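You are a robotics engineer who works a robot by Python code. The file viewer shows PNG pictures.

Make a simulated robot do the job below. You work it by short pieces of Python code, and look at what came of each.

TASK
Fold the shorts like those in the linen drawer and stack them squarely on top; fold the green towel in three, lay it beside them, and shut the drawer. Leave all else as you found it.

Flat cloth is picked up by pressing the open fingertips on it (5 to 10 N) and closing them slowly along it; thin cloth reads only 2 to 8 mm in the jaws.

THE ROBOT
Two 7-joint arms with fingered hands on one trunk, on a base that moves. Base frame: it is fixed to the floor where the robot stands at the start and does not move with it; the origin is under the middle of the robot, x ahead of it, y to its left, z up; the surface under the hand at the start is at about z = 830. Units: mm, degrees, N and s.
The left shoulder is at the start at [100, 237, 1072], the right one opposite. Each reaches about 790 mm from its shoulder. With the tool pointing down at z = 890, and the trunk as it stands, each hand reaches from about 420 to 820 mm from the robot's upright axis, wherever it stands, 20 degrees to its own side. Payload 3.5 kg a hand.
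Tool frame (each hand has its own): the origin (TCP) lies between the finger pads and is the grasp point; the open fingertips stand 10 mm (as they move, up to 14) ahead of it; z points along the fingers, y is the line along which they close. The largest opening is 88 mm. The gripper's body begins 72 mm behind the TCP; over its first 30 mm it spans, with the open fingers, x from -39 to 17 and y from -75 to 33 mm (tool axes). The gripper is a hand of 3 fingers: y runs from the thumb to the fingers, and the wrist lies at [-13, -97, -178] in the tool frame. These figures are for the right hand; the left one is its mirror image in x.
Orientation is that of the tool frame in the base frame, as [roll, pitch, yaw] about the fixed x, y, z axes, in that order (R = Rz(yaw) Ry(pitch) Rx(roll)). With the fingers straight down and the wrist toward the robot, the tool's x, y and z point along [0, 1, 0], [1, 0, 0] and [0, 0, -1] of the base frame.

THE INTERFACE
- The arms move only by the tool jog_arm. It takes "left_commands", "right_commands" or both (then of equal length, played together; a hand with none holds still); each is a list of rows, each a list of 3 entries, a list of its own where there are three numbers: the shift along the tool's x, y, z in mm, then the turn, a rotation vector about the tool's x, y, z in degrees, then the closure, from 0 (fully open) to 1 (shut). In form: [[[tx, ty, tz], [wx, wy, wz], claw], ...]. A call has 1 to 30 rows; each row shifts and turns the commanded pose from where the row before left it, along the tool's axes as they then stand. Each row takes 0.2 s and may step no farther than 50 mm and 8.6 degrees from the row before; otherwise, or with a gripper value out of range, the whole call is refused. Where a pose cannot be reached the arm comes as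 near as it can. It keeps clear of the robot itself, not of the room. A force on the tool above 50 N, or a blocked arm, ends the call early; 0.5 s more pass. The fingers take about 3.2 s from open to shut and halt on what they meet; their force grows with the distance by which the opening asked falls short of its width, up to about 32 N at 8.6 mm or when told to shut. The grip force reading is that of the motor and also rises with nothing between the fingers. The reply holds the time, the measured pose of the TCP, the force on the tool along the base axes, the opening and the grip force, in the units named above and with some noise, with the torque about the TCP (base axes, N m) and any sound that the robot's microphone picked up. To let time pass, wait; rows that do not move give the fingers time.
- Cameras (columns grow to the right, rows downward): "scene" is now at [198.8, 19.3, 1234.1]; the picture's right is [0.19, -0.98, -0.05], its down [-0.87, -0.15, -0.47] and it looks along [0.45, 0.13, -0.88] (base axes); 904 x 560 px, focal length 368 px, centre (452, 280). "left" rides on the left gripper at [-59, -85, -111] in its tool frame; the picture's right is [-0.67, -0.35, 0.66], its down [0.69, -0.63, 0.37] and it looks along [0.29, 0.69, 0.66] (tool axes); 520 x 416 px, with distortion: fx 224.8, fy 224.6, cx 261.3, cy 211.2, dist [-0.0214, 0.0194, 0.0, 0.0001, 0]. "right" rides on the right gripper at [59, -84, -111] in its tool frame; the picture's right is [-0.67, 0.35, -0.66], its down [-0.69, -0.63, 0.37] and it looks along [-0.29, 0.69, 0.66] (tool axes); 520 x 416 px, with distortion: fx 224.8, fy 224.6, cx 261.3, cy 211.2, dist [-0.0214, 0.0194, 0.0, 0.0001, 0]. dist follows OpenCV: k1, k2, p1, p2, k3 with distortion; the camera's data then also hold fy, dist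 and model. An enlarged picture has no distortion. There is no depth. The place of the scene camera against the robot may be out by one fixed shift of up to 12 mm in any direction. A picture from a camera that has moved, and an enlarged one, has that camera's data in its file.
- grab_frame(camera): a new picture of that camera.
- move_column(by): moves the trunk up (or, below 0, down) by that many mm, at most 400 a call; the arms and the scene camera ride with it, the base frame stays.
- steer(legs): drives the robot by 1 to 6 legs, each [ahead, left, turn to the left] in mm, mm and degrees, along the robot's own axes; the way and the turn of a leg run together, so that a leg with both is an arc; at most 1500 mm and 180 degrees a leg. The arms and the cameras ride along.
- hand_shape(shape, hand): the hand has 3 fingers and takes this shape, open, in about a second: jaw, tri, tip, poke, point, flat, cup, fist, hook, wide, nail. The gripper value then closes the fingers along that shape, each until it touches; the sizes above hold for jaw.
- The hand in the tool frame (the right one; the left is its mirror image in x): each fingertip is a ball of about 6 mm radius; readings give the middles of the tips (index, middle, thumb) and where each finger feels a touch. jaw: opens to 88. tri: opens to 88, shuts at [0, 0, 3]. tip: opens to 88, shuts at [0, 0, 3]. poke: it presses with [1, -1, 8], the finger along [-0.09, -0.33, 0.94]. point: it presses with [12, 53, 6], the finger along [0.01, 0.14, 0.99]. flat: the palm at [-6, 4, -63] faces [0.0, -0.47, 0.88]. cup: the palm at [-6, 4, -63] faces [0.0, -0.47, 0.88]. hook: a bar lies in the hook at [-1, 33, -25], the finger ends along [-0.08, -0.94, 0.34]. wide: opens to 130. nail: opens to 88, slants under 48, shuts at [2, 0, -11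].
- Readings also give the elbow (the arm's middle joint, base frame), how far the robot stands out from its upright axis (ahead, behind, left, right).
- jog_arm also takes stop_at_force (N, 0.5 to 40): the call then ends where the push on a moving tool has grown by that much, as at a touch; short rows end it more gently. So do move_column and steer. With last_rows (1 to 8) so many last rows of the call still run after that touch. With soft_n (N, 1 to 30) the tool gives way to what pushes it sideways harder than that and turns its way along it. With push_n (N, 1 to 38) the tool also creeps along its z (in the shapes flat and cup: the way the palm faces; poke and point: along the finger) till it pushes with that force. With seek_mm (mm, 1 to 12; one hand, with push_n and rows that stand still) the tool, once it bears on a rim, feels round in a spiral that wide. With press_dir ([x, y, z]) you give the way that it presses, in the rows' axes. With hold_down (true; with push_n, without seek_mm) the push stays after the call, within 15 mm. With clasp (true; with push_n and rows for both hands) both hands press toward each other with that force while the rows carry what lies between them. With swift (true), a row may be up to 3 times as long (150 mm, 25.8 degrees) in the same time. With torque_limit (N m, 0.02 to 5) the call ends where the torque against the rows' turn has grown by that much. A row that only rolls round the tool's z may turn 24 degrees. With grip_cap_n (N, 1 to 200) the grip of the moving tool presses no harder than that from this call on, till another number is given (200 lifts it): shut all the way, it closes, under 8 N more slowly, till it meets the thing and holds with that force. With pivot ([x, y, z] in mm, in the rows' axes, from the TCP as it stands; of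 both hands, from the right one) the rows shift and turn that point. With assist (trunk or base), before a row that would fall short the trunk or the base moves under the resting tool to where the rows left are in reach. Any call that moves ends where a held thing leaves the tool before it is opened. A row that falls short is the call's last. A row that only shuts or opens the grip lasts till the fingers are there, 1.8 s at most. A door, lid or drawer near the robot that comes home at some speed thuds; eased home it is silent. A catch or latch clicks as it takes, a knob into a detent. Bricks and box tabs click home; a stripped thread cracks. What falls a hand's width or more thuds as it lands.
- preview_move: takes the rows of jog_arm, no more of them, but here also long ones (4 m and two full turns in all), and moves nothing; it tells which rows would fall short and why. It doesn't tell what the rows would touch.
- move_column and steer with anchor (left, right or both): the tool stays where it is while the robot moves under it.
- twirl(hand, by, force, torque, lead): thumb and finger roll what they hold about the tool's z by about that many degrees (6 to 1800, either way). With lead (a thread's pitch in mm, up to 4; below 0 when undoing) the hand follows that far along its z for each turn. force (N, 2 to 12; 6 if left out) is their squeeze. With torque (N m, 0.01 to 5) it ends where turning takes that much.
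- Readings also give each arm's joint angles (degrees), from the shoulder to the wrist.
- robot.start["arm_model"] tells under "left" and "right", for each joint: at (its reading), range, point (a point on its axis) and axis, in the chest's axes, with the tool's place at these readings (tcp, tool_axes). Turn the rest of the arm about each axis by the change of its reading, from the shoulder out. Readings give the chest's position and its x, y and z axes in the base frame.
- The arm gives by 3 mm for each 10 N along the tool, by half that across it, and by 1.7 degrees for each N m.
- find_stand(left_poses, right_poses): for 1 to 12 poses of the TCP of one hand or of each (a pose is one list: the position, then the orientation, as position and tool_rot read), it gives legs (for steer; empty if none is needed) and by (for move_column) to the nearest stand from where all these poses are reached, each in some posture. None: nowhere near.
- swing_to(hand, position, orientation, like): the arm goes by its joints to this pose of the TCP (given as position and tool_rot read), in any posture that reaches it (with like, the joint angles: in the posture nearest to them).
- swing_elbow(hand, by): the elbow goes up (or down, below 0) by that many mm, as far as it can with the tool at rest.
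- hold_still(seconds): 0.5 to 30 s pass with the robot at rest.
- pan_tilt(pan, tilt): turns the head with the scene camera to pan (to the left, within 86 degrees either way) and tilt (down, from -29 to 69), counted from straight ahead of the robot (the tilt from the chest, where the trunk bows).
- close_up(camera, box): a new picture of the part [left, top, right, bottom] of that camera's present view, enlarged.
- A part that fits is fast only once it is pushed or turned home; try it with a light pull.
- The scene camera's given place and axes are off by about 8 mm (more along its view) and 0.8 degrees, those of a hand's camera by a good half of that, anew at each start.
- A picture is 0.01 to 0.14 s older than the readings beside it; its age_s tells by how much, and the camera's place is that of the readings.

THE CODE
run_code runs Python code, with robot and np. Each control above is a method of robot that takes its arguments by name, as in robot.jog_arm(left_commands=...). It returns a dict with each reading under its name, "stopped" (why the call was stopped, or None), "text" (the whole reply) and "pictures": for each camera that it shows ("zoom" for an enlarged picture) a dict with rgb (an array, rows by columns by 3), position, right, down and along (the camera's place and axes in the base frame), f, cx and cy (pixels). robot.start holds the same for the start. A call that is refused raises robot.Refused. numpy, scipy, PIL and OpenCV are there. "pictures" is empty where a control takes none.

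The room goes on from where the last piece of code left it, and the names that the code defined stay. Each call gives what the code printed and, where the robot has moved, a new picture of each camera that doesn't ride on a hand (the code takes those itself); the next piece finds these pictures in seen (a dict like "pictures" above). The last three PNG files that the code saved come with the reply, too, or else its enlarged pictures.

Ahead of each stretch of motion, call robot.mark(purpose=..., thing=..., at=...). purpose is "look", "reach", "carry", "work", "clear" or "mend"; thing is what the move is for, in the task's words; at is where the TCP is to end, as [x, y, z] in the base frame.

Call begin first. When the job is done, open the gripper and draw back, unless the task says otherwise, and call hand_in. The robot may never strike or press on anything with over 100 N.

Request:
begin()

```text
The code runs in /workdir/runs/start0.
t: 0.0
left_position: [625.0, 240.2, 900.2]
left_tool_rot: [-179.9, 0.1, 90.0]
left_wrist_force: [0.0, 0.0, 0.0]
left_ft_torque: [0.0, 0.0, 0.0]
left_finger_gap: 87.8
left_gripper_force: 0.0
left_shape: jaw
left_fingertips: [[-4.9, 48.9, 2.5], [8.9, 49.4, 3.1], [-0.2, -50.4, 0.9]]
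left_joint angles: [66.0, 58.0, -35.5, 99.2, 80.1, -97.6, 74.9]
left_elbow: [317.0, 435.0, 1002.0]
right_position: [514.1, -69.3, 902.9]
right_tool_rot: [-179.9, 0.0, 90.0]
right_wrist_force: [0.0, 0.0, 0.0]
right_ft_torque: [0.0, 0.0, 0.0]
right_finger_gap: 87.6
right_gripper_force: 0.1
right_shape: jaw
right_fingertips: [[5.5, 49.7, 2.1], [-9.0, 49.5, 2.3], [-0.4, -50.3, 0.7]]
right_joint angles: [122.0, 52.8, -103.8, 119.9, -139.3, 78.2, -99.4]
right_elbow: [361.0, -338.0, 1204.0]
trunk travel left (down, up): [-156.0, 299.0]
robot x, y, heading: [-3.3, 0.3, 0.2]
stands out: [690.0, 230.0, 510.0, 410.0]
chest position: [45.0, 0.7, 1073.5]
chest axes: [[0.9715, -0.0002, -0.2371], [0.0, 1.0, -0.0006], [0.2371, 0.0006, 0.9715]]
head pan, tilt: [11.5, 48.6]
at 0 s; pictures: scene
```

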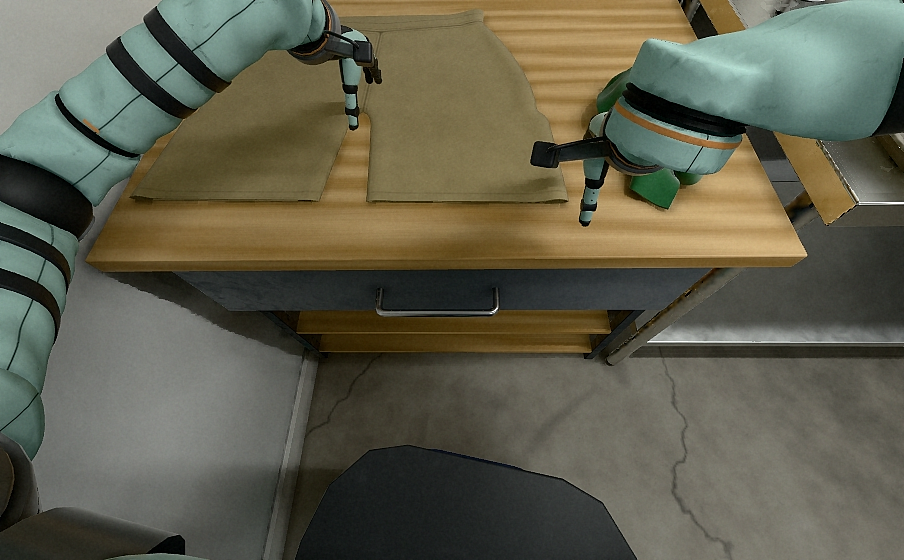

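```python
from PIL import Image
import cv2
print(robot.start.keys())
print(robot.start['arm_model'])
for k,v in robot.start['pictures'].items(): print(k,{a:b for a,b in v.items() if a!='rgb'})
for c in ['left','right']:
    r=robot.grab_frame(camera=c)
    p=r['pictures'][c]
    print({a:b for a,b in p.items() if a!='rgb'})
    Image.fromarray(p['rgb']).resize((1040,832),Image.LANCZOS).save(f'{c}.png')
```

```text
dict_keys(['stopped', 'text', 't', 'left_position', 'left_tool_rot', 'left_wrist_force', 'left_ft_torque', 'left_finger_gap', 'left_gripper_force', 'left_shape', 'left_fingertips', 'left_joint angles', 'left_elbow', 'right_position', 'right_tool_rot', 'right_wrist_force', 'right_ft_torque', 'right_finger_gap', 'right_gripper_force', 'right_shape', 'right_fingertips', 'right_joint angles', 'right_elbow', 'trunk travel left (down, up)', 'robot x, y, heading', 'stands out', 'chest position', 'chest axes', 'head pan, tilt', 'pictures', 'arm_model'])
{'left': {'at': [65.97, 58.01, -35.5, 99.24, 80.11, -97.59, 74.94], 'range': [[-66.0, 170.0], [-23.0, 147.0], [-147.0, 147.0], [2.0, 144.0], [-164.0, 164.0], [-164.0, 164.0], [-172.0, 172.0]], 'point': [[35.1, 172.4, 0.5], [53.2, 236.2, 11.9], [115.7, 300.9, 3.1], [281.0, 434.6, -5.0], [354.8, 388.1, 35.0], [463.0, 251.8, 121.6], [505.7, 251.8, 86.9]], 'axis': [[0.0014, -0.9552, -0.2961], [0.4035, -0.2704, 0.8741], [-0.6914, -0.7158, 0.0978], [0.2536, -0.3672, -0.8949], [-0.5567, 0.7012, -0.4454], [-0.9156, -0.2252, -0.3331], [-0.7759, 0.0002, 0.6309]], 'slides': [False, False, False, False, False, False, False], 'tcp': [599.7, 239.1, -27.8], 'tool_axes': [[-0.0001, 1.0, -0.0005], [0.9708, 0.0002, 0.24], [0.24, -0.0004, -0.9708]]}, 'right': {'at': [121.99, 52.85, -103.83, 119.86, -139.33, 78.2, -99.36], 'range': [[-66.0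, 170.0], [-23.0, 147.0], [-147.0, 147.0], [2.0, 144.0], [-164.0, 164.0], [-164.0, 164.0], [-172.0, 172.0]], 'point': [[35.2, -173.7, 0.3], [51.9, -232.1, 29.4], [114.0, -270.9, 82.4], [276.2, -338.9, 202.0], [319.1, -256.8, 177.1], [355.0, -83.3, 97.2], [397.7, -83.2, 62.5]], 'axis': [[-0.0011, -0.9555, 0.2949], [0.5333, -0.2501, -0.8081], [0.6866, -0.43, 0.5862], [-0.3997, 0.4503, 0.7984], [0.1848, 0.8928, -0.4109], [-0.1518, 0.1414, -0.9783], [0.7754, 0.0008, -0.6315]], 'slides': [False, False, False, False, False, False, False], 'tcp': [491.6, -70.4, -52.2], 'tool_axes': [[-0.0004, 1.0, 0.0007], [0.971, 0.0003, 0.2392], [0.2392, 0.0008, -0.971]]}}
scene {'position': array([ 198.8,   19.3, 1234.1]), 'right': array([ 0.194 , -0.9799, -0.0468]), 'down': array([-0.8707, -0.15  , -0.4683]), 'along': array([ 0.4519,  0.1315, -0.8823]), 'f': 368.1, 'cx': 452.0, 'cy': 280.0, 'age_s': 0.045}
right {'position': array([ 430.3,  -12.6, 1012.2]), 'right': array([ 0.3516, -0.6696,  0.6542]), 'down': array([-0.63  , -0.6861, -0.3638]), 'along': array([ 0.6925, -0.2843, -0.6631]), 'f': 224.8, 'cx': 261.3, 'cy': 211.2, 'fy': 224.6, 'dist': array([-0.0214,  0.0194,  0.    ,  0.0001,  0.    ]), 'model': 'radial', 'age_s': 0.027}
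left {'position': array([ 539.5,  182. , 1010.1]), 'right': array([-0.3496, -0.671 , -0.654 ]), 'down': array([-0.6313,  0.6844, -0.3647]), 'along': array([ 0.6923,  0.2854, -0.6628]), 'f': 224.8, 'cx': 261.3, 'cy': 211.2, 'fy': 224.6, 'dist': array([-0.0214,  0.0194,  0.    ,  0.0001,  0.    ]), 'model': 'radial', 'age_s': 0.044}
{'position': array([ 539.5,  182. , 1010.1]), 'right': array([-0.3496, -0.671 , -0.654 ]), 'down': array([-0.6313,  0.6844, -0.3647]), 'along': array([ 0.6923,  0.2854, -0.6628]), 'f': 224.8, 'cx': 261.3, 'cy': 211.2, 'fy': 224.6, 'dist': array([-0.0214,  0.0194,  0.    ,  0.0001,  0.    ]), 'model': 'radial', 'age_s': 0.044}
{'position': array([ 430.3,  -12.6, 1012.2]), 'right': array([ 0.3516, -0.6696,  0.6542]), 'down': array([-0.63  , -0.6861, -0.3638]), 'along': array([ 0.6925, -0.2843, -0.6631]), 'f': 224.8, 'cx': 261.3, 'cy': 211.2, 'fy': 224.6, 'dist': array([-0.0214,  0.0194,  0.    ,  0.0001,  0.    ]), 'model': 'radial', 'age_s': 0.027}
at 0 s; pictures: left.png, right.png
```

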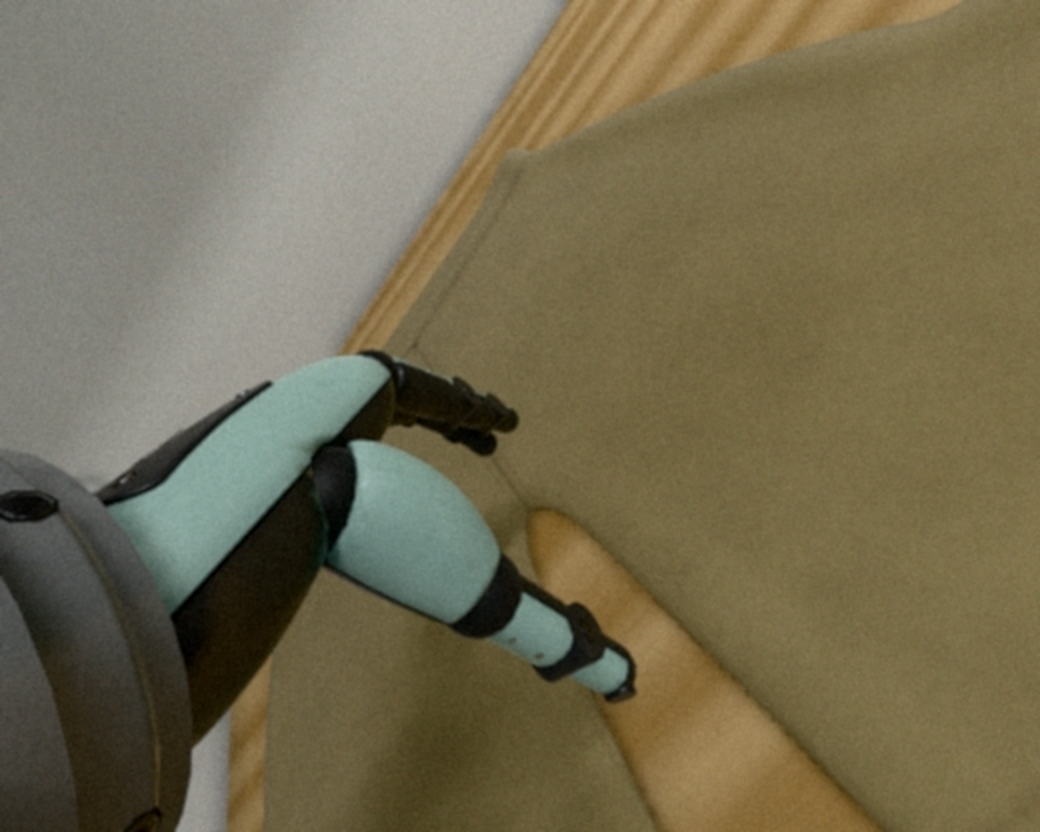

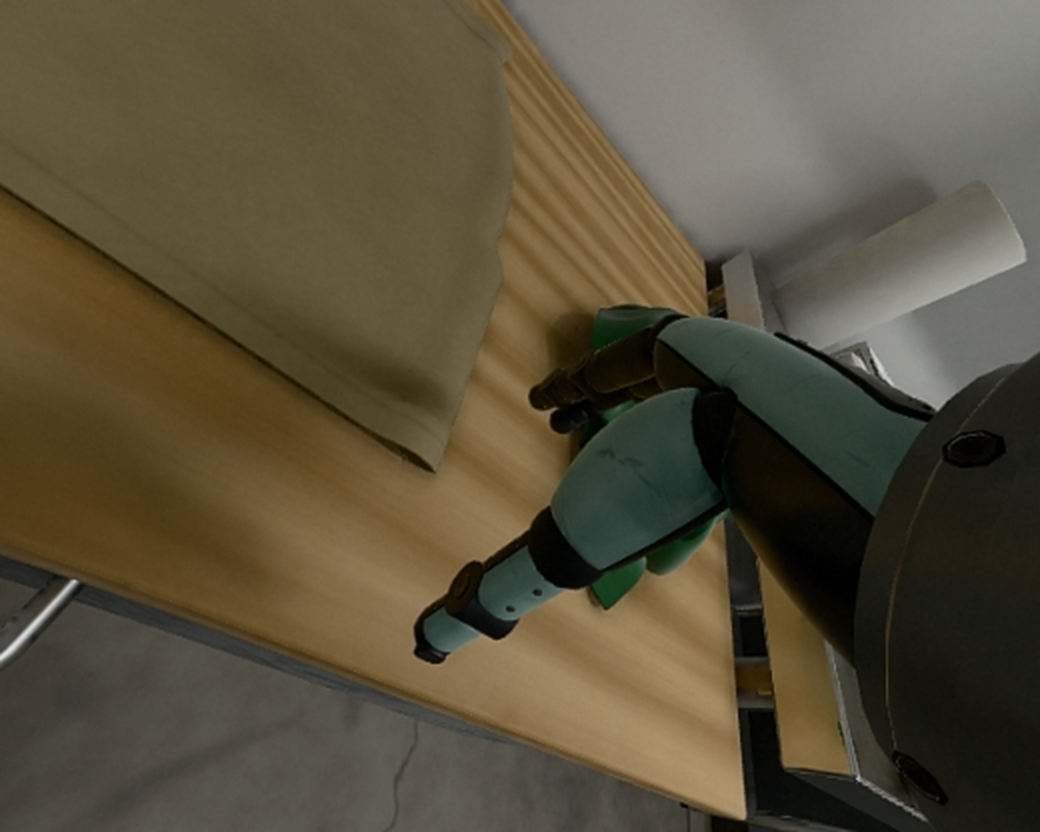

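```python
from scipy.spatial.transform import Rotation as Rot
np.set_printoptions(precision=1,suppress=True,linewidth=160)
def ray(p,u,v):
    if 'dist' in p and p.get('dist') is not None and np.any(np.array(p['dist'])!=0):
        K=np.array([[p['f'],0,p['cx']],[0,p.get('fy',p['f']),p['cy']],[0,0,1.]])
        x,y=cv2.undistortPoints(np.array([[[u,v]]],float),K,np.array(p['dist'],float))[0,0]
    else:
        x=(u-p['cx'])/p['f'];y=(v-p['cy'])/p.get('fy',p['f'])
    d=np.array(p['along'])+x*np.array(p['right'])+y*np.array(p['down'])
    return np.array(p['position'],float),d/np.linalg.norm(d)
def px2z(p,u,v,z=830):
    o,d=ray(p,u,v); return o+d*(z-o[2])/d[2]
def proj(p,P):
    P=np.atleast_2d(np.array(P,float))-np.array(p['position'])
    X=P@np.array(p['right']);Y=P@np.array(p['down']);Z=P@np.array(p['along'])
    x=X/Z;y=Y/Z
    if 'dist' in p and p.get('dist') is not None:
        k1,k2,p1,p2,k3=p['dist'];r2=x*x+y*y;f=1+k1*r2+k2*r2*r2+k3*r2**3
        x,y=x*f+2*p1*x*y+p2*(r2+2*x*x),y*f+p1*(r2+2*y*y)+2*p2*x*y
    return np.stack([p['cx']+p['f']*x,p['cy']+p.get('fy',p['f'])*y],1),Z
def tri(obs):
    A=np.zeros((3,3));b=np.zeros(3)
    for p,u,v in obs:
        o,d=ray(p,u,v);M=np.eye(3)-np.outer(d,d);A+=M;b+=M@o
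    X=np.linalg.solve(A,b)
    return X,[float(np.linalg.norm(np.cross(X-ray(p,u,v)[0],ray(p,u,v)[1]))) for p,u,v in obs]
def ortho(p,x0,x1,y0,y1,z=830,s=1.0,grid=50,name='ortho.png'):
    # up = +x, left = +y
    xs=np.arange(x1,x0,-1/s);ys=np.arange(y1,y0,-1/s)
    XX,YY=np.meshgrid(xs,ys,indexing='ij')
    P=np.stack([XX.ravel(),YY.ravel(),np.full(XX.size,z)],1)
    uv,Z=proj(p,P);uv[Z<=0]=-1e4
    im=cv2.remap(p['rgb'],uv[:,0].reshape(XX.shape).astype(np.float32),uv[:,1].reshape(XX.shape).astype(np.float32),cv2.INTER_CUBIC)
    im=np.ascontiguousarray(im)
    if grid:
        ov=im.copy()
        for x in np.arange(np.ceil(x0/grid)*grid,x1,grid):
            r=int((x1-x)*s);cv2.line(ov,(0,r),(im.shape[1],r),(255,255,255),1)
        for y in np.arange(np.ceil(y0/grid)*grid,y1,grid):
            c=int((y1-y)*s);cv2.line(ov,(c,0),(c,im.shape[0]),(255,255,255),1)
        im=cv2.addWeighted(ov,0.25,im,0.75,0)
        for x in np.arange(np.ceil(x0/grid)*grid,x1,grid):
            cv2.putText(im,str(int(x)),(2,int((x1-x)*s)-2),0,0.4,(255,255,0),1)
        for y in np.arange(np.ceil(y0/grid)*grid,y1,grid):
            cv2.putText(im,str(int(y)),(int((y1-y)*s)+2,12),0,0.4,(255,255,0),1)
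    if name: Image.fromarray(im).save(name)
    return im
S0=robot.start['pictures']['scene']
for n,(u,v) in dict(tFL=(86,261),tFR=(807,256),tR2=(680,0),hemL1=(131,197),hemL2=(320,200),hemR1=(367,201),hemR2=(568,201),crotch=(364,113),waistR=(483,11),towel=(668,208)).items():
    print(n,px2z(S0,u,v))
ortho(S0,300,1000,-500,750,s=1)
r=robot.close_up(camera='scene',box=[300,230,600,380])
Image.fromarray(r['pictures']['zoom']['rgb']).save('z.png')
```

```text
tFL [350.1 573.7 830. ]
tFR [ 512.3 -342.8  830. ]
tR2 [1097.4 -243.8  830. ]
hemL1 [461.9 579.3 830. ]
hemL2 [501.2 292.  830. ]
hemR1 [510.1 223.7 830. ]
hemR2 [553.9 -54.3 830. ]
crotch [690.  285.5 830. ]
waistR [1019.3  137.1  830. ]
towel [ 562.3 -185.3  830. ]
at 0 s; pictures: ortho.png, z.png
```

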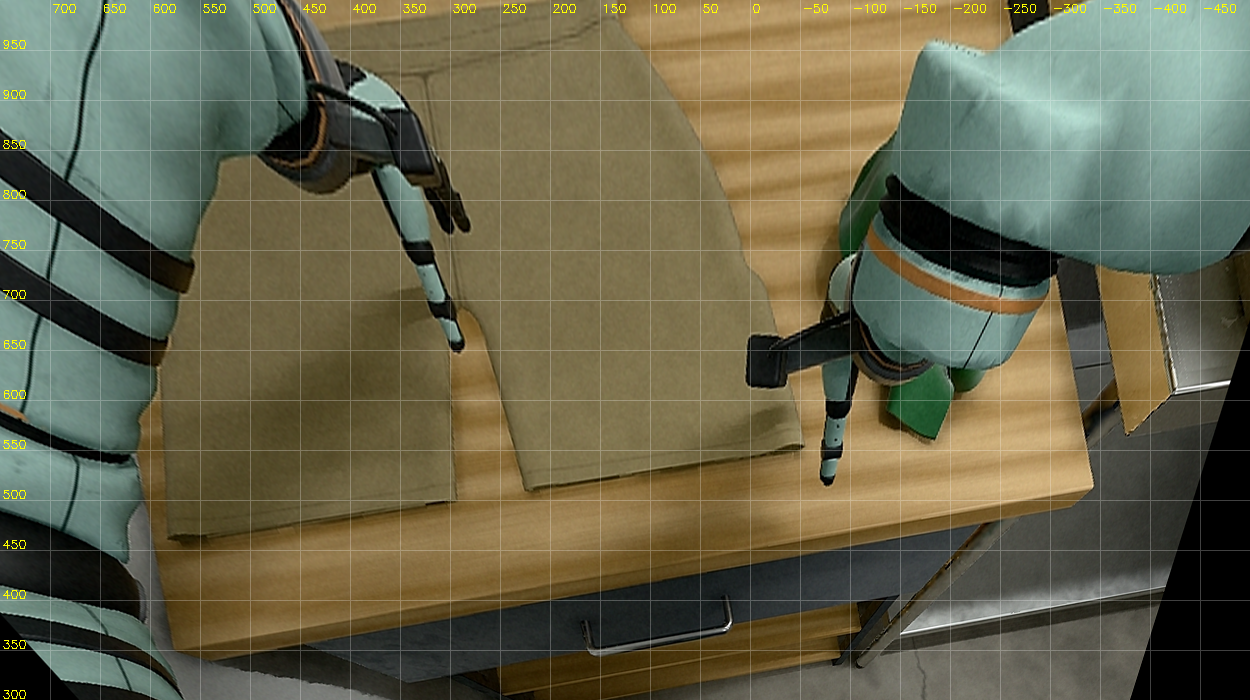

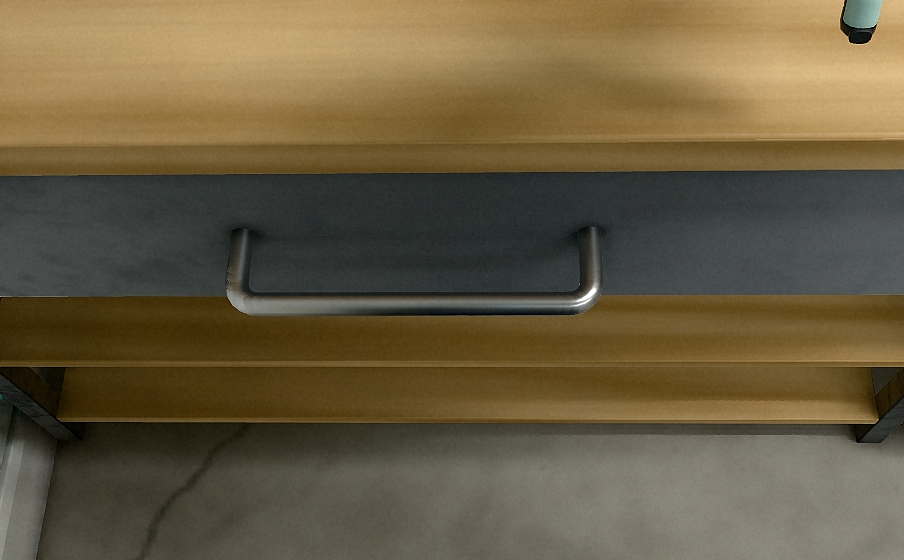

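```python
R0=robot.start['pictures']['right'];L0=robot.start['pictures']['left']
r=robot.close_up(camera='right',box=[0,260,100,340]); Zr=r['pictures']['zoom']
Image.fromarray(Zr['rgb']).save('z.png'); print(Zr['rgb'].shape)
r=robot.close_up(camera='scene',box=[600,0,904,380]); Zs=r['pictures']['zoom']
Image.fromarray(Zs['rgb']).save('z2.png')
print(tri([(S0,495.5,287),(R0,38,291)]))
print(tri([(S0,568,201),(R0,218,236)]))
print(tri([(S0,668,208),(R0,303,305)]))
print(tri([(S0,807,256),(R0,372,410)]))
print(tri([(S0,483,11),(R0,255,28),(L0,256,75)]))
print(tri([(S0,364,113),(L0,270,254)]))
```

```text
(417, 520, 3)
(array([454.9,  20.4, 730.1]), [6.25769410586406, 6.25769410586409])
(array([529.2, -51.6, 861.1]), [3.3180456817308888, 3.3180456817308133])
(array([ 545.9, -175.9,  849. ]), [0.49988954551883646, 0.49988954551883075])
(array([ 512.2, -342. ,  832.4]), [1.4629741670734855, 1.462974167073502])
(array([1016.7,  133.6,  826.4]), [5.494023734930597, 1.7344793036042, 3.8077378337835808])
(array([644.6, 258.2, 867.2]), [2.504241255617082, 2.5042412556169107])
at 0 s; pictures: z.png, z2.png
```

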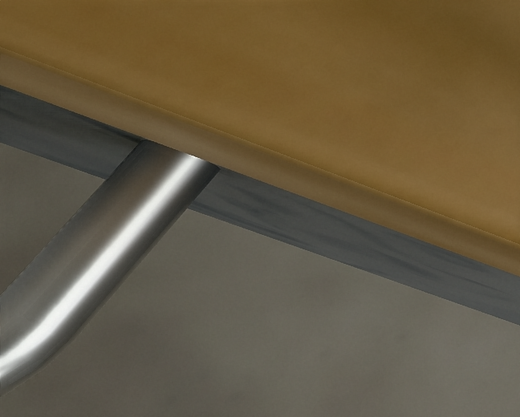

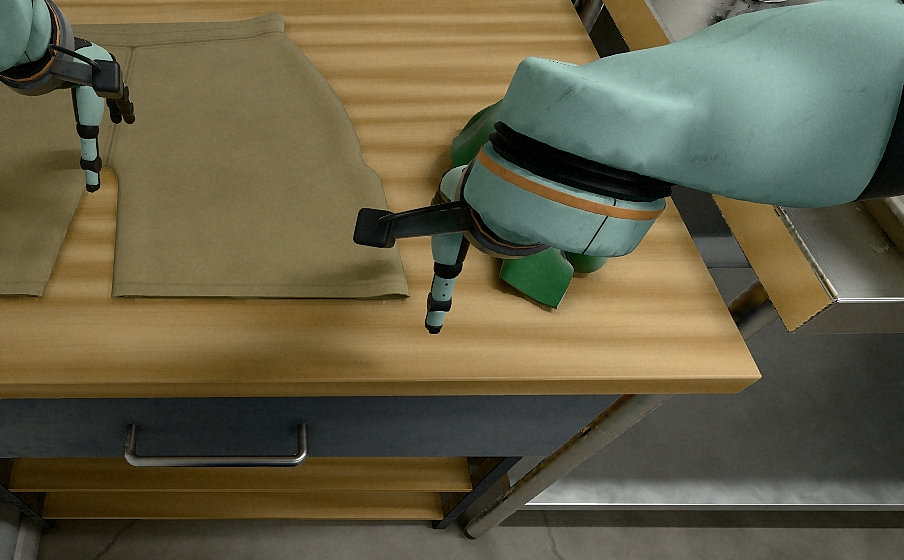

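```python
TH=np.radians(10.04)
U=np.array([np.cos(TH),np.sin(TH),0]);V=np.array([-np.sin(TH),np.cos(TH),0]);Zv=np.array([0,0,1.])
M=np.stack([U,V,Zv],1)
def T(P): return np.array(P,float)@M      # base -> table axes
def B(P): return np.array(P,float)@M.T    # table axes -> base
def pxT(p,u,v,z=830): return T(px2z(p,u,v,z))
def pxU(p,a,b,u0):
    o,d=ray(p,a,b);o=T(o);d=T(d);return o+d*(u0-o[0])/d[0]
print('wall foot',pxT(S0,318,362,0),pxT(S0,296,540,0))
print('legs',pxT(S0,325,357,0),pxT(S0,590,357,0),pxT(S0,612,364,0))
for z in (150,250,350): print('base front',z,px2z(S0,410,446,z),px2z(S0,560,478,z))
# post planes
def plane(p,a,b):
    o,d1=ray(p,*a);o,d2=ray(p,*b);n=np.cross(d1,d2);return o,n/np.linalg.norm(n)
for u0 in (445,455,465,475):
    print(u0,'post R',pxU(S0,495.5,288,u0),'post L',pxU(S0,380,289,u0),'front bottom',pxU(S0,440,310,u0),pxU(S0,230,311,u0),pxU(S0,668,309,u0))
for z in (700,715,730,745):
    print(z,'R cam post',pxT(Zr,180,152,z),pxT(Zr,15,345,z),'scene',pxT(S0,495.5,288,z),pxT(S0,495.5,309,z),'bar',pxT(S0,438,313.5,z))
print(pxU(S0,440,269,445))
print(robot.start['text'])
```

```text
wall foot [534.8 512.8   0. ] [ 28.8 477.5   0. ]
legs [552.6 491.4   0. ] [ 558.6 -415.     0. ] [ 535.4 -483.2    0. ]
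base front 150 [235.8 194.3 150. ] [ 237.  -204.2  150. ]
base front 250 [232.4 178.2 250. ] [ 233.5 -183.6  250. ]
base front 350 [229. 162. 350.] [ 230. -163.  350.]
445 post R [445.  -52.3 744.6] post L [445.  121.2 742.4] front bottom [445.   36.4 662.4] [445.  405.7 657.9] [ 445.  -336.4  666.6]
455 post R [455.  -53.8 724.7] post L [455.  126.7 722.4] front bottom [455.   38.5 639.2] [455.  422.8 634.5] [ 455.  -349.4  643.5]
465 post R [465.  -55.3 704.8] post L [465.  132.3 702.4] front bottom [465.   40.6 615.9] [465.  439.9 611.1] [ 465.  -362.5  620.4]
475 post R [475.  -56.8 684.9] post L [475.  137.9 682.4] front bottom [475.   42.7 592.7] [475.  457.1 587.7] [ 475.  -375.5  597.4]
700 R cam post [452.7 -59.8 700. ] [419.3 -60.8 700. ] scene [467.4 -55.6 700. ] [430.5 -54.3 700. ] bar [422.9  35.9 700. ]
715 R cam post [451.2 -61.1 715. ] [419.4 -62.1 715. ] scene [459.9 -54.5 715. ] [424.  -53.3 715. ] bar [416.6  34.4 715. ]
730 R cam post [449.7 -62.4 730. ] [419.5 -63.4 730. ] scene [452.3 -53.4 730. ] [417.5 -52.2 730. ] bar [410.3  33.  730. ]
745 R cam post [448.2 -63.8 745. ] [419.6 -64.6 745. ] scene [444.8 -52.3 745. ] [411.  -51.1 745. ] bar [404.   31.5 745. ]
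[445.   25.8 802.4]
t: 0.0
left_position: [625.0, 240.2, 900.2]
left_tool_rot: [-179.9, 0.1, 90.0]
left_wrist_force: [0.0, 0.0, 0.0]
left_ft_torque: [0.0, 0.0, 0.0]
left_finger_gap: 87.8
left_gripper_force: 0.0
left_shape: jaw
left_fingertips: [[-4.9, 48.9, 2.5], [8.9, 49.4, 3.1], [-0.2, -50.4, 0.9]]
left_joint angles: [66.0, 58.0, -35.5, 99.2, 80.1, -97.6, 74.9]
left_elbow: [317.0, 435.0, 1002.0]
right_position: [514.1, -69.3, 902.9]
right_tool_rot: [-179.9, 0.0, 90.0]
right_wrist_force: [0.0, 0.0, 0.0]
right_ft_torque: [0.0, 0.0, 0.0]
right_finger_gap: 87.6
right_gripper_force: 0.1
right_shape: jaw
right_fingertips: [[5.5, 49.7, 2.1], [-9.0, 49.5, 2.3], [-0.4, -50.3, 0.7]]
right_joint angles: [122.0, 52.8, -103.8, 119.9, -139.3, 78.2, -99.4]
right_elbow: [361.0, -338.0, 1204.0]
trunk travel left (down, up): [-156.0, 299.0]
robot x, y, heading: [-3.3, 0.3, 0.2]
stands out: [690.0, 230.0, 510.0, 410.0]
chest position: [45.0, 0.7, 1073.5]
chest axes: [[0.9715, -0.0002, -0.2371], [0.0, 1.0, -0.0006], [0.2371, 0.0006, 0.9715]]
head pan, tilt: [11.5, 48.6]
at 0 s; pictures: none, as the robot has not moved
```

```python
AM=robot.start['arm_model']
ST=dict(robot.start)
def upd(r):
    for k,v in r.items():
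        if k not in('pictures',): ST[k]=v
    return r
def rpy2R(a): return Rot.from_euler('xyz',a,degrees=True).as_matrix()
def R2rpy(R): return Rot.from_matrix(R).as_euler('xyz',degrees=True)
def pose(h): return np.array(ST[h+'_position'],float),rpy2R(ST[h+'_tool_rot'])
def fk_chest(h,q):
    m=AM[h];R=np.eye(3);t=np.zeros(3);pts=[];axs=[]
    for i in range(7):
        a=np.array(m['axis'][i]);a/=np.linalg.norm(a);p=np.array(m['point'][i])
        pts.append(R@p+t);axs.append(R@a)
        Ri=Rot.from_rotvec(a*np.radians(q[i]-m['at'][i])).as_matrix()
        t=t+R@(p-Ri@p);R=R@Ri
    return R@np.array(m['tcp'])+t,R@np.array(m['tool_axes']).T,np.array(pts),np.array(axs)
def chest(): return np.array(ST['chest position'],float),np.array(ST['chest axes'],float).T
c,C=chest()
for h in('left','right'):
    p,R,pts,ax=fk_chest(h,ST[h+'_joint angles']);print(C@p+c,R2rpy(C@R));print(pts@C.T+c)
def Rt(yaw=0,pitch=0,roll=0):
    # tool down, fingers (y) pointing along table u turned by yaw; pitch>0 tips tool z toward its y (forward); roll tips z toward its x
    R=Rot.from_euler('z',np.degrees(TH)+yaw,degrees=True).as_matrix()@np.array([[0,1,0],[1,0,0],[0,0,-1.]])
    return R@Rot.from_euler('x',-pitch,degrees=True).as_matrix()@Rot.from_euler('y',roll,degrees=True).as_matrix()
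def P6(pt,R): return [float(x) for x in B(pt)]+[float(x) for x in R2rpy(R)]
print(T(Rt(0,30)[:,2]))
for h in('left','right'):
  for pit in (0,20,40):
    r=robot.find_stand(**{h+'_poses':[P6([410,35,730],Rt(0,pit)),P6([100,35,730],Rt(0,pit))]})
    print(h,pit,r['text'])
r=robot.find_stand(left_poses=[P6([1000,340,835],Rt(0,0))],right_poses=[P6([1000,-20,835],Rt(0,0))]);print(r['text']);print(r.keys())
```

```text
[621.2 239.8 904.3] [179.8   0.   90. ]
[[  79.2  173.1 1065.6]
 [  99.5  236.9 1072.3]
 [ 158.2  301.6 1048.9]
 [ 316.9  435.2 1001.8]
 [ 398.1  388.7 1023.2]
 [ 523.8  252.5 1081.9]
 [ 557.   252.5 1038. ]]
[509.7 -69.4 906.2] [179.9   0.   90.1]
[[  79.3 -173.  1065.5]
 [ 102.4 -231.4 1089.9]
 [ 175.3 -270.1 1126.7]
 [ 361.3 -337.9 1204.5]
 [ 396.9 -255.7 1170.1]
 [ 412.6  -82.3 1083.8]
 [ 445.8  -82.1 1040. ]]
[ 0.5 -0.  -0.9]
left 0 legs: [[-75.0, -150.0, 0.0]]
by: 100.0
left 20 legs: [[0.0, -150.0, 0.0]]
by: 100.0
left 40 legs: [[0.0, -150.0, 0.0]]
by: 100.0
right 0 legs: [[-150.0, 0.0, 0.0], [0.0, 0.0, 15.0]]
by: 0.0
right 20 legs: [[75.0, 225.0, 0.0]]
by: 0.0
right 40 legs: [[-150.0, 150.0, 0.0]]
by: 0.0
legs: [[225.0, 150.0, 0.0], [0.0, 0.0, 15.0]]
by: -100.0
dict_keys(['stopped', 'text', 'legs', 'by', 'pictures'])
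at 0 s; pictures: scene
```

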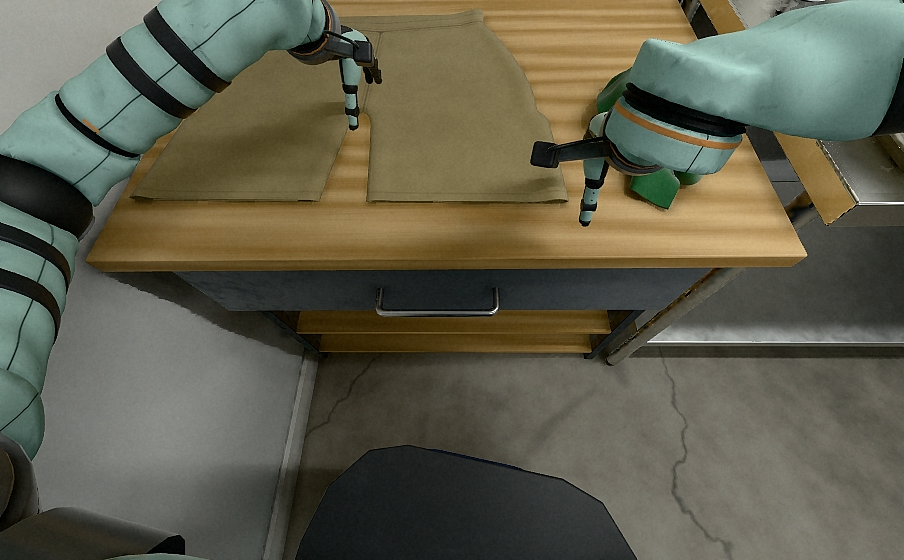

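```python
from scipy.spatial.transform import Slerp
def interp(p0,R0_,p1,R1,n):
    s=Slerp([0,1],Rot.from_matrix([R0_,R1]))
    return [(p0+(p1-p0)*t,s(t).as_matrix()) for t in np.arange(1,n+1)/n]
def nsteps(p0,R0_,p1,R1,mm=40,deg=8):
    a=np.degrees(np.linalg.norm(Rot.from_matrix(R0_.T@R1).as_rotvec()))
    return max(1,int(np.ceil(max(np.linalg.norm(p1-p0)/mm,a/deg))))
def rows_from(p,R,poses,claws):
    rows=[]
    for (q,Q),c in zip(poses,claws):
        rows.append([[float(x) for x in R.T@(q-p)],[float(x) for x in np.degrees(Rot.from_matrix(R.T@Q).as_rotvec())],float(np.clip(c,0,1))])
        p,R=q,Q
    return rows
def ik(h,p,R,q0,c=None,C=None,it=60):
    if c is None: c,C=chest()
    pt=C.T@(p-c);Rt_=C.T@R;q=np.array(q0,float);lim=np.array(AM[h]['range'])
    for _ in range(it):
        x,Rx,pts,ax=fk_chest(h,q)
        e=np.r_[pt-x,200*Rot.from_matrix(Rt_@Rx.T).as_rotvec()]
        if np.linalg.norm(e)<0.2: break
        J=np.vstack([np.cross(ax,x-pts).T,200*ax.T])
        dq=np.degrees(J.T@np.linalg.solve(J@J.T+100*np.eye(6),e))
        dq*=min(1,15/np.abs(dq).max())
        q=np.clip(q+dq,lim[:,0]+1,lim[:,1]-1)
    x,Rx,pts,ax=fk_chest(h,q)
    return q,np.linalg.norm(e),pts@C.T+c
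# preview, as if the robot stood at table (u0,v0) square to the table
def asif(pt,R,u0,v0):
    x,y,hd=ST['robot x, y, heading']
    Rz=Rot.from_euler('z',hd,degrees=True).as_matrix()
    return Rz@(np.array(pt,float)-[u0,v0,0])+[x,y,0],Rz@M.T@R
def pv(h,ways):
    p,R=pose(h);rows=rows_from(p,R,ways,[0]*len(ways))
    return robot.preview_move(**{h+'_commands':rows})['text']
for h,v0,vh in(('left',-100,60),('right',0,0),('right',40,0)):
  for pit in (15,35):
    ways=[asif(w,Rt(0,pit),-220,v0) for w in ([350,vh,830],[410,vh,730],[250,vh,730],[100,vh,730])]
    print(h,v0,pit,pv(h,ways))
    q=ST[h+'_joint angles']
    for w in ways:
        q,e,pts=ik(h,*w,q);print('   ',q,round(e,1),pts[3],pts[5])
```

```text
left -100 15 left hand would fall short: row 4 (row 4: joint 4 at its end (1 is at the shoulder); short by 34.0 mm and 0.0 degrees; the last pose is in reach with the trunk moved by 50.0 mm; with assist the robot looks for a place from which the rows are in reach)
left fingertips at the last pose, as now bent (base frame): [[363.0, 156.0, 742.0], [364.0, 170.0, 741.0], [267.0, 161.0, 717.0]]
    [ 52.7  50.6 -43.6 118.8  46.5 -95.8  94.8] 0.0 [290.3 422.8 928.5] [426.5 174.4 976.7]
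    [ 52.6  42.8 -50.8  94.9  29.6 -71.8  86.8] 0.0 [297.1 389.4 900.8] [486.5 174.6 876.7]
    [ 33.1  49.  -50.6 128.   23.3 -93.3 101.1] 0.0 [209.3 436.3 869.5] [326.5 174.1 876.7]
    [  11.5   49.4  -59.6  143.     3.5 -105.2  106.4] 34.2 [101.1 450.4 848.1] [184.1 175.4 855.4]
left -100 35 every row is in reach
left fingertips at the last pose, as now bent (base frame): [[356.0, 156.0, 758.0], [358.0, 170.0, 758.0], [275.0, 161.0, 702.0]]
    [ 41.4  48.  -44.5 122.6  11.4 -84.7  96.7] 0.0 [248.8 425.2 886.6] [384.8 174.3 920.1]
    [ 44.2  41.1 -52.4  96.5  -6.2 -64.1 102. ] 0.0 [263.7 392.1 869.5] [444.7 174.5 820.1]
    [ 23.2  46.1 -53.9 125.2 -14.5 -81.7 106.1] 0.0 [161.4 432.4 843.9] [284.8 173.9 820.1]
    [  3.5  48.7 -65.7 139.  -36.3 -90.8 112. ] 0.0 [ 57.2 448.8 847.3] [134.8 173.5 820.2]
right 0 15 right hand would fall short: row 3, 4 (row 3: the arm would meet the robot's body; short by 11.0 mm and 0.0 degrees; another posture of the arm reaches the last pose; with assist the robot looks for a place from which the rows are in reach)
right fingertips at the last pose, as now bent (base frame): [[364.0, 6.0, 742.0], [365.0, -8.0, 741.0], [268.0, 1.0, 717.0]]
    [ 115.6   30.9 -111.9  103.8 -163.    80.3  -81.6] 0.2 [ 399.3 -239.7 1148.1] [427.2 -11.  976.6]
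    [ 104.9   20.1 -119.2   79.  -163.    63.7  -75.1] 0.2 [ 404.4 -204.5 1071.9] [487.2 -10.8 876.6]
    [ 125.8    3.  -137.5  110.9 -163.    78.4  -38.1] 0.2 [ 367.6  -97.9 1147.6] [327.2 -11.3 876.7]
    [ 129.5  -13.9 -128.1  126.4 -160.9  102.2  -29.3] 0.1 [ 316.9  -21.4 1127.6] [177.2 -11.9 876.8]
right 0 35 right hand would fall short: row 1, 2, 3, 4 (row 1: the arm would meet the robot's body; short by 27.0 mm and 8.0 degrees; another posture of the arm reaches the last pose; with assist the robot looks for a place from which the rows are in reach)
right fingertips at the last pose, as now bent (base frame): [[357.0, 6.0, 758.0], [358.0, -8.0, 758.0], [275.0, 1.0, 702.0]]
    [ 138.5   -0.9 -146.   105.9 -163.    78.7  -31.4] 6.4 [ 334.2  -68.5 1196.9] [382.6  -7.2 920.5]
    [ 116.    -2.4 -146.    80.  -163.    74.   -37.2] 40.9 [ 370.8  -91.3 1087.1] [431.9  14.7 827.2]
    [ 128.   -19.  -146.   107.4 -163.    97.2  -25.6] 17.4 [ 309.6  -11.7 1106.7] [276.1  -2.6 821.5]
    [ 125.7  -22.  -133.3  119.1 -163.   128.8  -33.7] 62.7 [ 297.7   -0.4 1091.9] [170.   -6.7 834.6]
right 40 15 right hand would fall short: row 3, 4 (row 3: the arm would meet the robot's body; short by 68.0 mm and 0.0 degrees; another posture of the arm reaches the last pose; with assist the robot looks for a place from which the rows are in reach)
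right fingertips at the last pose, as now bent (base frame): [[364.0, -34.0, 742.0], [365.0, -48.0, 741.0], [268.0, -39.0, 717.0]]
    [ 120.3   35.  -120.   109.  -163.    74.2  -73.6] 0.5 [ 391.8 -256.4 1174.3] [427.3 -51.  976.6]
    [ 110.2   22.2 -129.5   84.4 -163.    58.1  -63.1] 0.5 [ 404.7 -210.7 1100.5] [487.3 -50.8 876.6]
    [ 131.6   -2.2 -146.   115.9 -163.    71.9  -21. ] 11.5 [ 348.4  -71.1 1162.6] [322.5 -44.2 877.8]
    [ 135.   -19.  -134.3  132.1 -160.4   96.1  -14.1] 0.1 [ 292.8   -0.5 1134.8] [177.3 -51.8 876.8]
right 40 35 right hand would fall short: row 1, 2, 3, 4 (row 1: joint 3, 5 at its end (1 is at the shoulder); short by 29.0 mm and 11.0 degrees; another posture of the arm reaches the last pose; with assist the robot looks for a place from which the rows are in reach)
right fingertips at the last pose, as now bent (base frame): [[357.0, -34.0, 758.0], [359.0, -48.0, 758.0], [276.0, -39.0, 702.0]]
    [ 139.4    0.3 -146.   111.4 -163.    78.9  -24.5] 43.7 [ 333.9  -72.7 1204. ] [366.1 -23.7 922.7]
    [ 117.4    0.2 -146.    86.1 -163.    74.7  -31.2] 70.3 [ 375.3 -100.8 1098.8] [422.3  -4.4 832.3]
    [ 129.   -20.4 -146.   113.2 -163.    96.7  -16.7] 59.2 [ 303.5   -6.2 1107.1] [253.5 -22.6 824.7]
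    [ 124.   -22.  -138.7  124.8 -163.   129.8  -26.1] 69.9 [ 301.7   -4.  1084.4] [168.8 -47.  833.4]
at 0 s; pictures: scene
```

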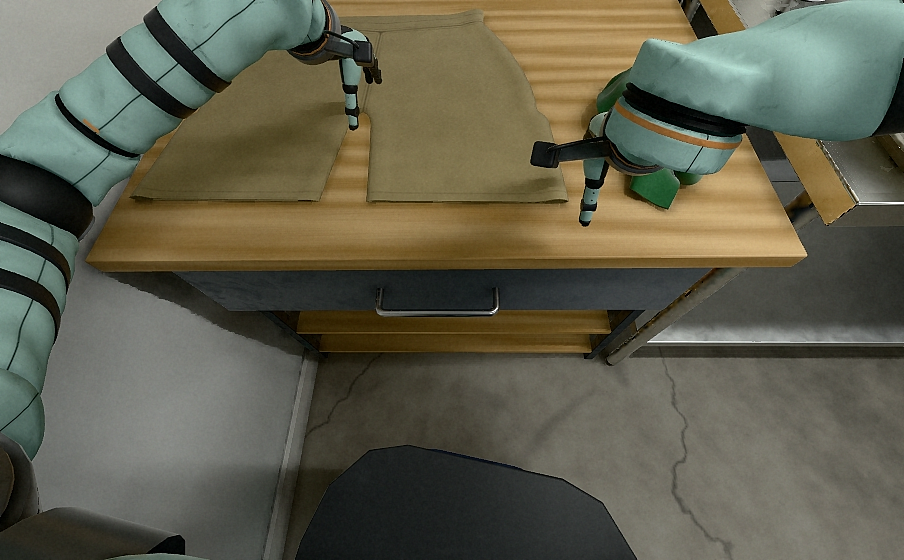

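```python
def show(r,keys=('stopped','t','left_position','left_tool_rot','right_position','right_tool_rot')):
    upd(r)
    print('stopped:',r['stopped'],'t',r['t'])
    for h in('left','right'):
        print(' ',h,'T',T(ST[h+'_position']),'rot',np.array(ST[h+'_tool_rot']),'F',T(ST[h+'_wrist_force']),'gap',ST[h+'_finger_gap'],'gf',ST[h+'_gripper_force'],'q',np.array(ST[h+'_joint angles']),'elb',T(ST[h+'_elbow']))
    x,y,hd=ST['robot x, y, heading']
    print('  robot',T([x,y,0])[:2],hd,'chest',T(ST['chest position']),round(np.degrees(np.arcsin(ST['chest axes'][2][0]*np.cos(np.radians(hd))+ST['chest axes'][2][1]*np.sin(np.radians(hd)))),1),ST['trunk travel left (down, up)'],ST['stands out'])
    for l in r['text'].split('\n'):
        if any(w in l.lower() for w in('sound','touch','heard','mean','short','click','thud')): print('  >>',l)
def leg_to(u,v,hd=None):
    x,y,h0=ST['robot x, y, heading']
    if hd is None: hd=np.degrees(TH)
    d=B([u,v,0])[:2]-[x,y];dh=hd-h0;a=np.radians(h0+dh/2)
    k=1 if abs(dh)<1e-3 else np.radians(dh/2)/np.sin(np.radians(dh/2))
    return [float(k*(d[0]*np.cos(a)+d[1]*np.sin(a))),float(k*(-d[0]*np.sin(a)+d[1]*np.cos(a))),float(dh)]
def mark(p,thing,at): robot.mark(purpose=p,thing=thing,at=[float(x) for x in B(at)])
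mark('reach','linen drawer handle',[410,60,730])
l=leg_to(-220,-100);print(l)
show(robot.steer(legs=[l]))
```

```text
[-207.60790651023825, -119.2395644857256, 9.84]
stopped: None t 2.4
  left T [411.  132.7 899.6] rot [-179.8    0.1   99.3] F [ 1.  -0.8  1.2] gap 87.8 gf 0.1 q [ 66.   58.  -35.5  99.2  80.2 -97.6  74.9] elb [ 105.4  331.7 1002. ]
  right T [ 296.5 -175.1  902.7] rot [-179.8    0.1   99.3] F [-0.3  0.9  0.7] gap 87.8 gf 0.1 q [ 122.    52.8 -103.8  119.7 -139.2   78.2  -99.5] elb [ 140.1 -442.2 1204. ]
  robot [-217.7  -95. ] 9.3 chest [-171.8  -99.6 1073.5] 13.7 [-156.0, 299.0] [690.0, 250.0, 510.0, 410.0]
at 2 s; pictures: scene
```

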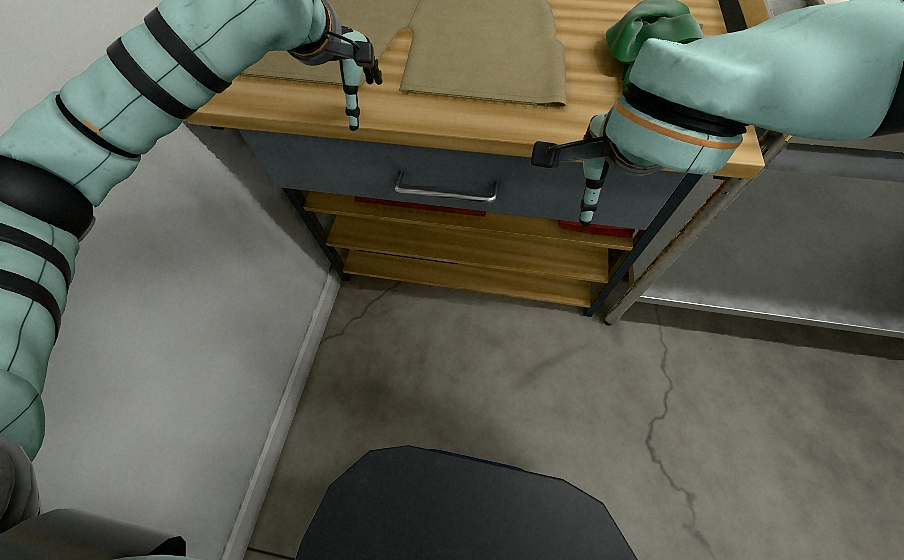

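```python
S1=seen['scene']
def zoom(cam,box,name='z.png'):
    r=robot.close_up(camera=cam,box=[int(b) for b in box]);p=r['pictures']['zoom']
    if name: Image.fromarray(p['rgb']).save(name)
    return p
def grab(cam,name=None,s=2):
    p=robot.grab_frame(camera=cam)['pictures'][cam]
    if name: Image.fromarray(p['rgb']).resize((p['rgb'].shape[1]*s,p['rgb'].shape[0]*s),Image.LANCZOS).save(name)
    return p
Z1=zoom('scene',[330,120,570,260],'z.png')
L1=grab('left','left.png');R1=grab('right','right.png')
```

```text
at 2 s; pictures: z.png, left.png, right.png
```

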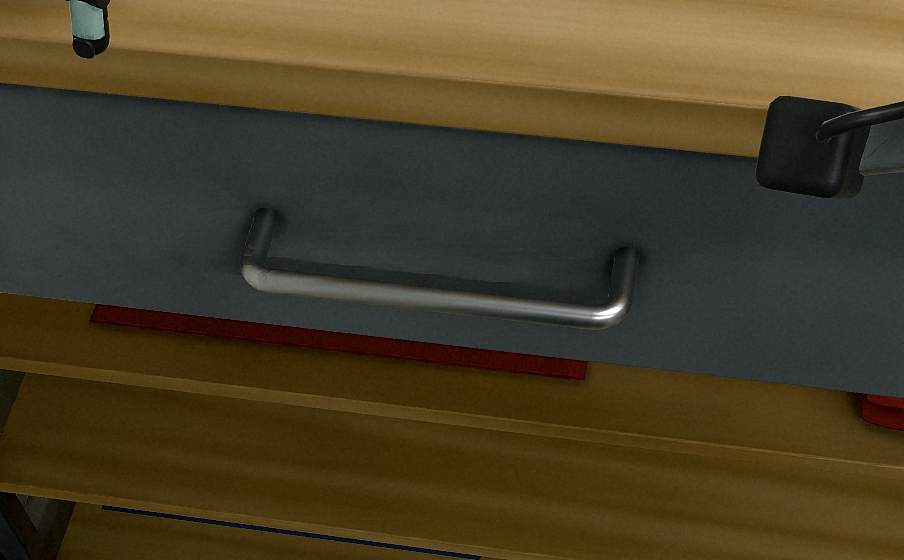

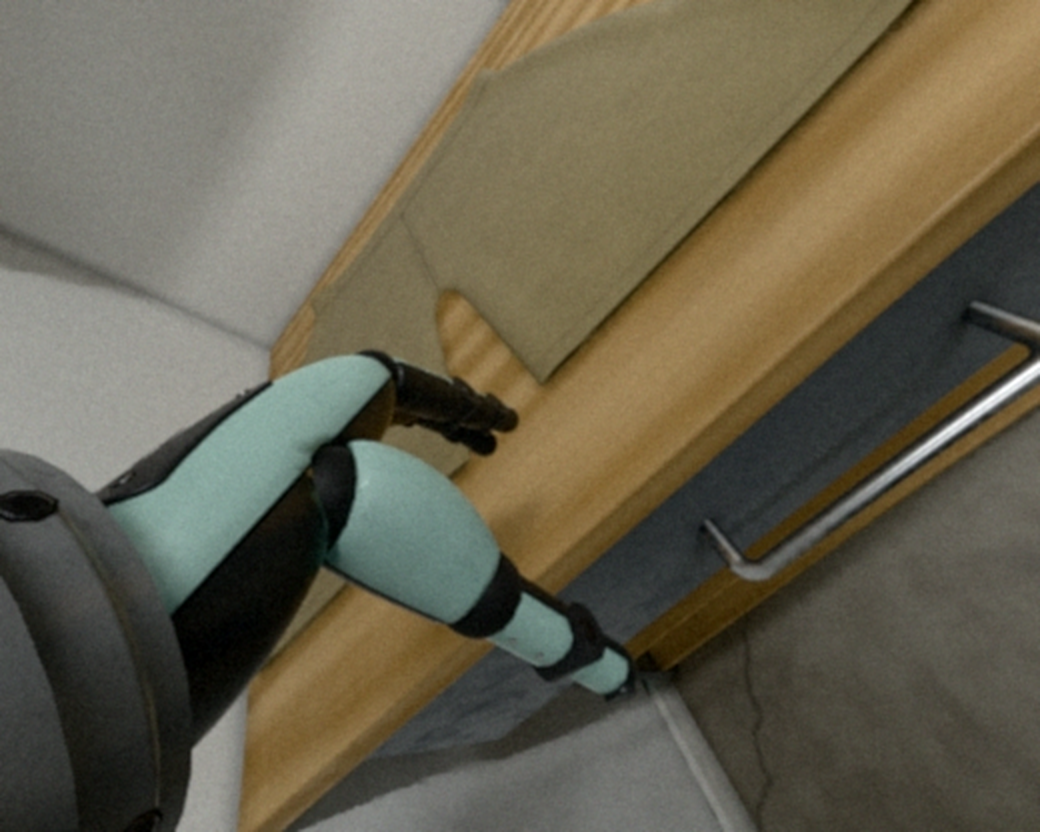

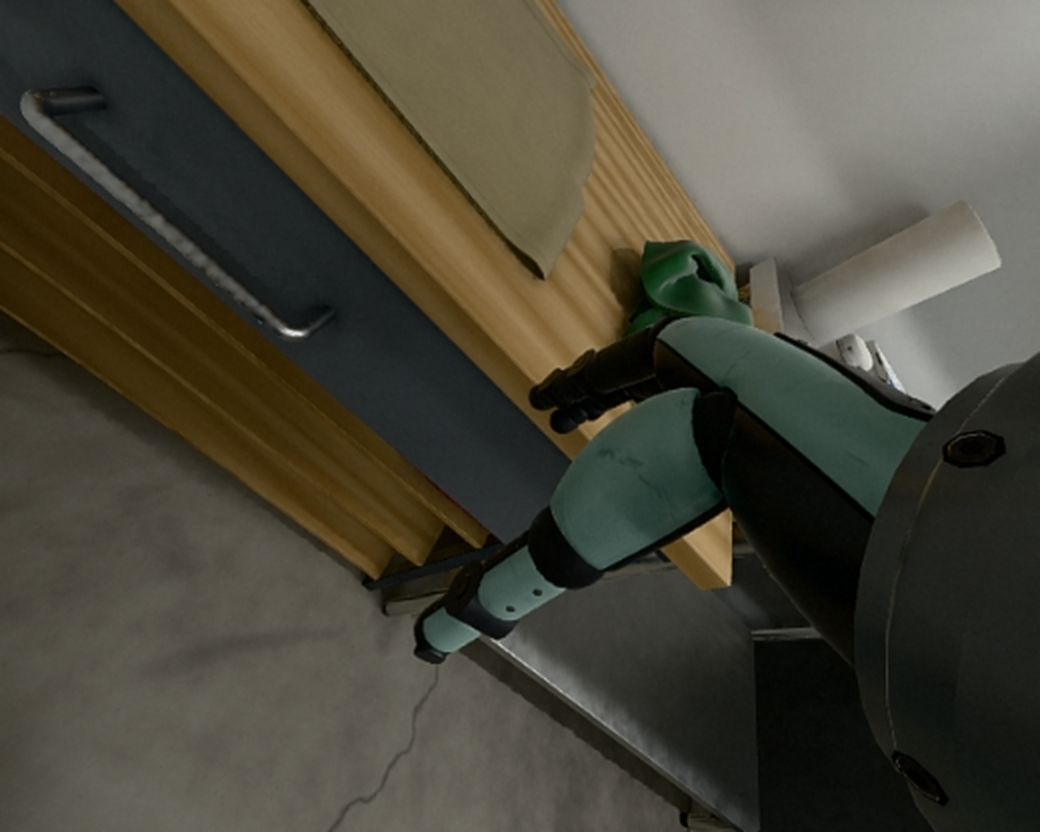

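```python
def tt(obs):
    X,e=tri(obs);print(T(X),np.array(e));return T(X)
print('post L root');tt([(Z1,265,214),(L1,706/2,526/2),(R1,98/2,98/2),(S0,380,289)])
tt([(L1,706/2,526/2),(R1,98/2,98/2)])
print('post R root');tt([(Z1,627,253),(L1,972/2,311/2),(R1,329/2,313/2),(S0,495.5,288)])
tt([(L1,972/2,311/2),(R1,329/2,313/2)])
print('corner L');tt([(Z1,253,276),(L1,746/2,569/2),(R1,32/2,103/2)])
print('corner R');tt([(Z1,614,316),(R1,293/2,333/2),(S0,494,312)])
print('hem R2');tt([(S0,568,201),(R0,218,236),(R1,544/2,280/2),(S1,565,105)])
print('hem R1');tt([(S0,367,201),(L1,542/2,383/2),(S1,400,91)])
print('crotch');tt([(S0,364,113),(L0,270,254),(L1,448/2,289/2),(S1,406,28)])
print('table FR');tt([(S0,807,256),(R0,372,410),(R1,732/2,583/2),(S1,764,168)])
print('waist R');tt([(S0,483,11),(R0,255,28),(L0,256,75),(L1,484/2,70/2)])
print('waist L',pxT(L1,316/2,286/2),'waist mid',pxT(L1,395/2,195/2),'back left corner',pxT(L1,271/2,352/2),'back right',pxT(R0,704/2,262/2))
print('edge',pxT(L1,1030/2,130/2),pxT(L1,430/2,665/2),pxT(R1,170/2,0),pxT(R1,530/2,385/2))
```

```text
post L root
[447.6 123.  724.7] [4.8 8.4 5.5 6.1]
[444.2 120.3 721.1] [4.5 4.5]
post R root
[447.3 -56.2 725.8] [4.  7.9 6.2 6.9]
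[445.  -59.8 720.1] [4.2 4.2]
corner L
[408.  118.7 727.1] [3.3 3.4 4. ]
corner R
[422.9 -52.8 709.6] [2.6 3.  2.1]
hem R2
[ 531.2 -152.3  833.1] [3.9 4.9 3.8 4.5]
hem R1
[540.6 131.4 825.1] [3.7 6.9 3.2]
crotch
[706.6 153.6 838. ] [7.4 3.7 9.7 7.4]
table FR
[ 444.9 -433.3  827.2] [3.4 2.7 3.5 4.8]
waist R
[1024.5  -45.7  826.3] [5.6 1.6 3.7 0.3]
waist L [1078.2  343.2  830. ] waist mid [1011.3  146.3  830. ] back left corner [1074.3  484.3  830. ] back right [1096.4 -421.1  830. ]
edge [433.5 -65.2 830. ] [432.  271.7 830. ] [434.9  71.  830. ] [ 431.6 -189.7  830. ]
at 2 s; pictures: none, as the robot has not moved
```

```python
def tips(h):
    p,R=pose(h);return np.array(ST[h+'_fingertips'])@R.T+p
def marked(p,P,rad=None):
    im=p['rgb'].copy();uv,Z=proj(p,P)
    for (a,b),z in zip(uv,Z):
        if z>0 and abs(a)<5000 and abs(b)<5000: cv2.circle(im,(int(round(a)),int(round(b))),int(p['f']*6/z) if rad is None else rad,(255,0,0),1)
    return im,uv
Za=zoom('scene',[290,45,450,145],None);Zb=zoom('scene',[510,150,670,250],None)
a,uv=marked(Za,tips('left'));print(uv);b,uv=marked(Zb,tips('right'));print(uv)
Image.fromarray(np.vstack([a,b])).save('z.png')
Zl=zoom('left',[180,180,400,356],None);Zr1=zoom('right',[140,170,360,346],None)
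a,uv=marked(Zl,tips('left'));print(uv);b,uv=marked(Zr1,tips('right'));print(uv)
Image.fromarray(np.hstack([a,b])).save('z2.png');print(a.shape,b.shape)
```

```text
[[516.2 217. ]
 [467.2 213.9]
 [379.4 468.6]]
[[449.9  41.8]
 [518.5  50.2]
 [470.6 408.4]]
[[167.   53. ]
 [142.2  79.9]
 [292.4 342.5]]
[[311.1  72.9]
 [337.7 102.4]
 [184.5 369. ]]
(417, 520, 3) (417, 520, 3)
at 2 s; pictures: z.png, z2.png
```

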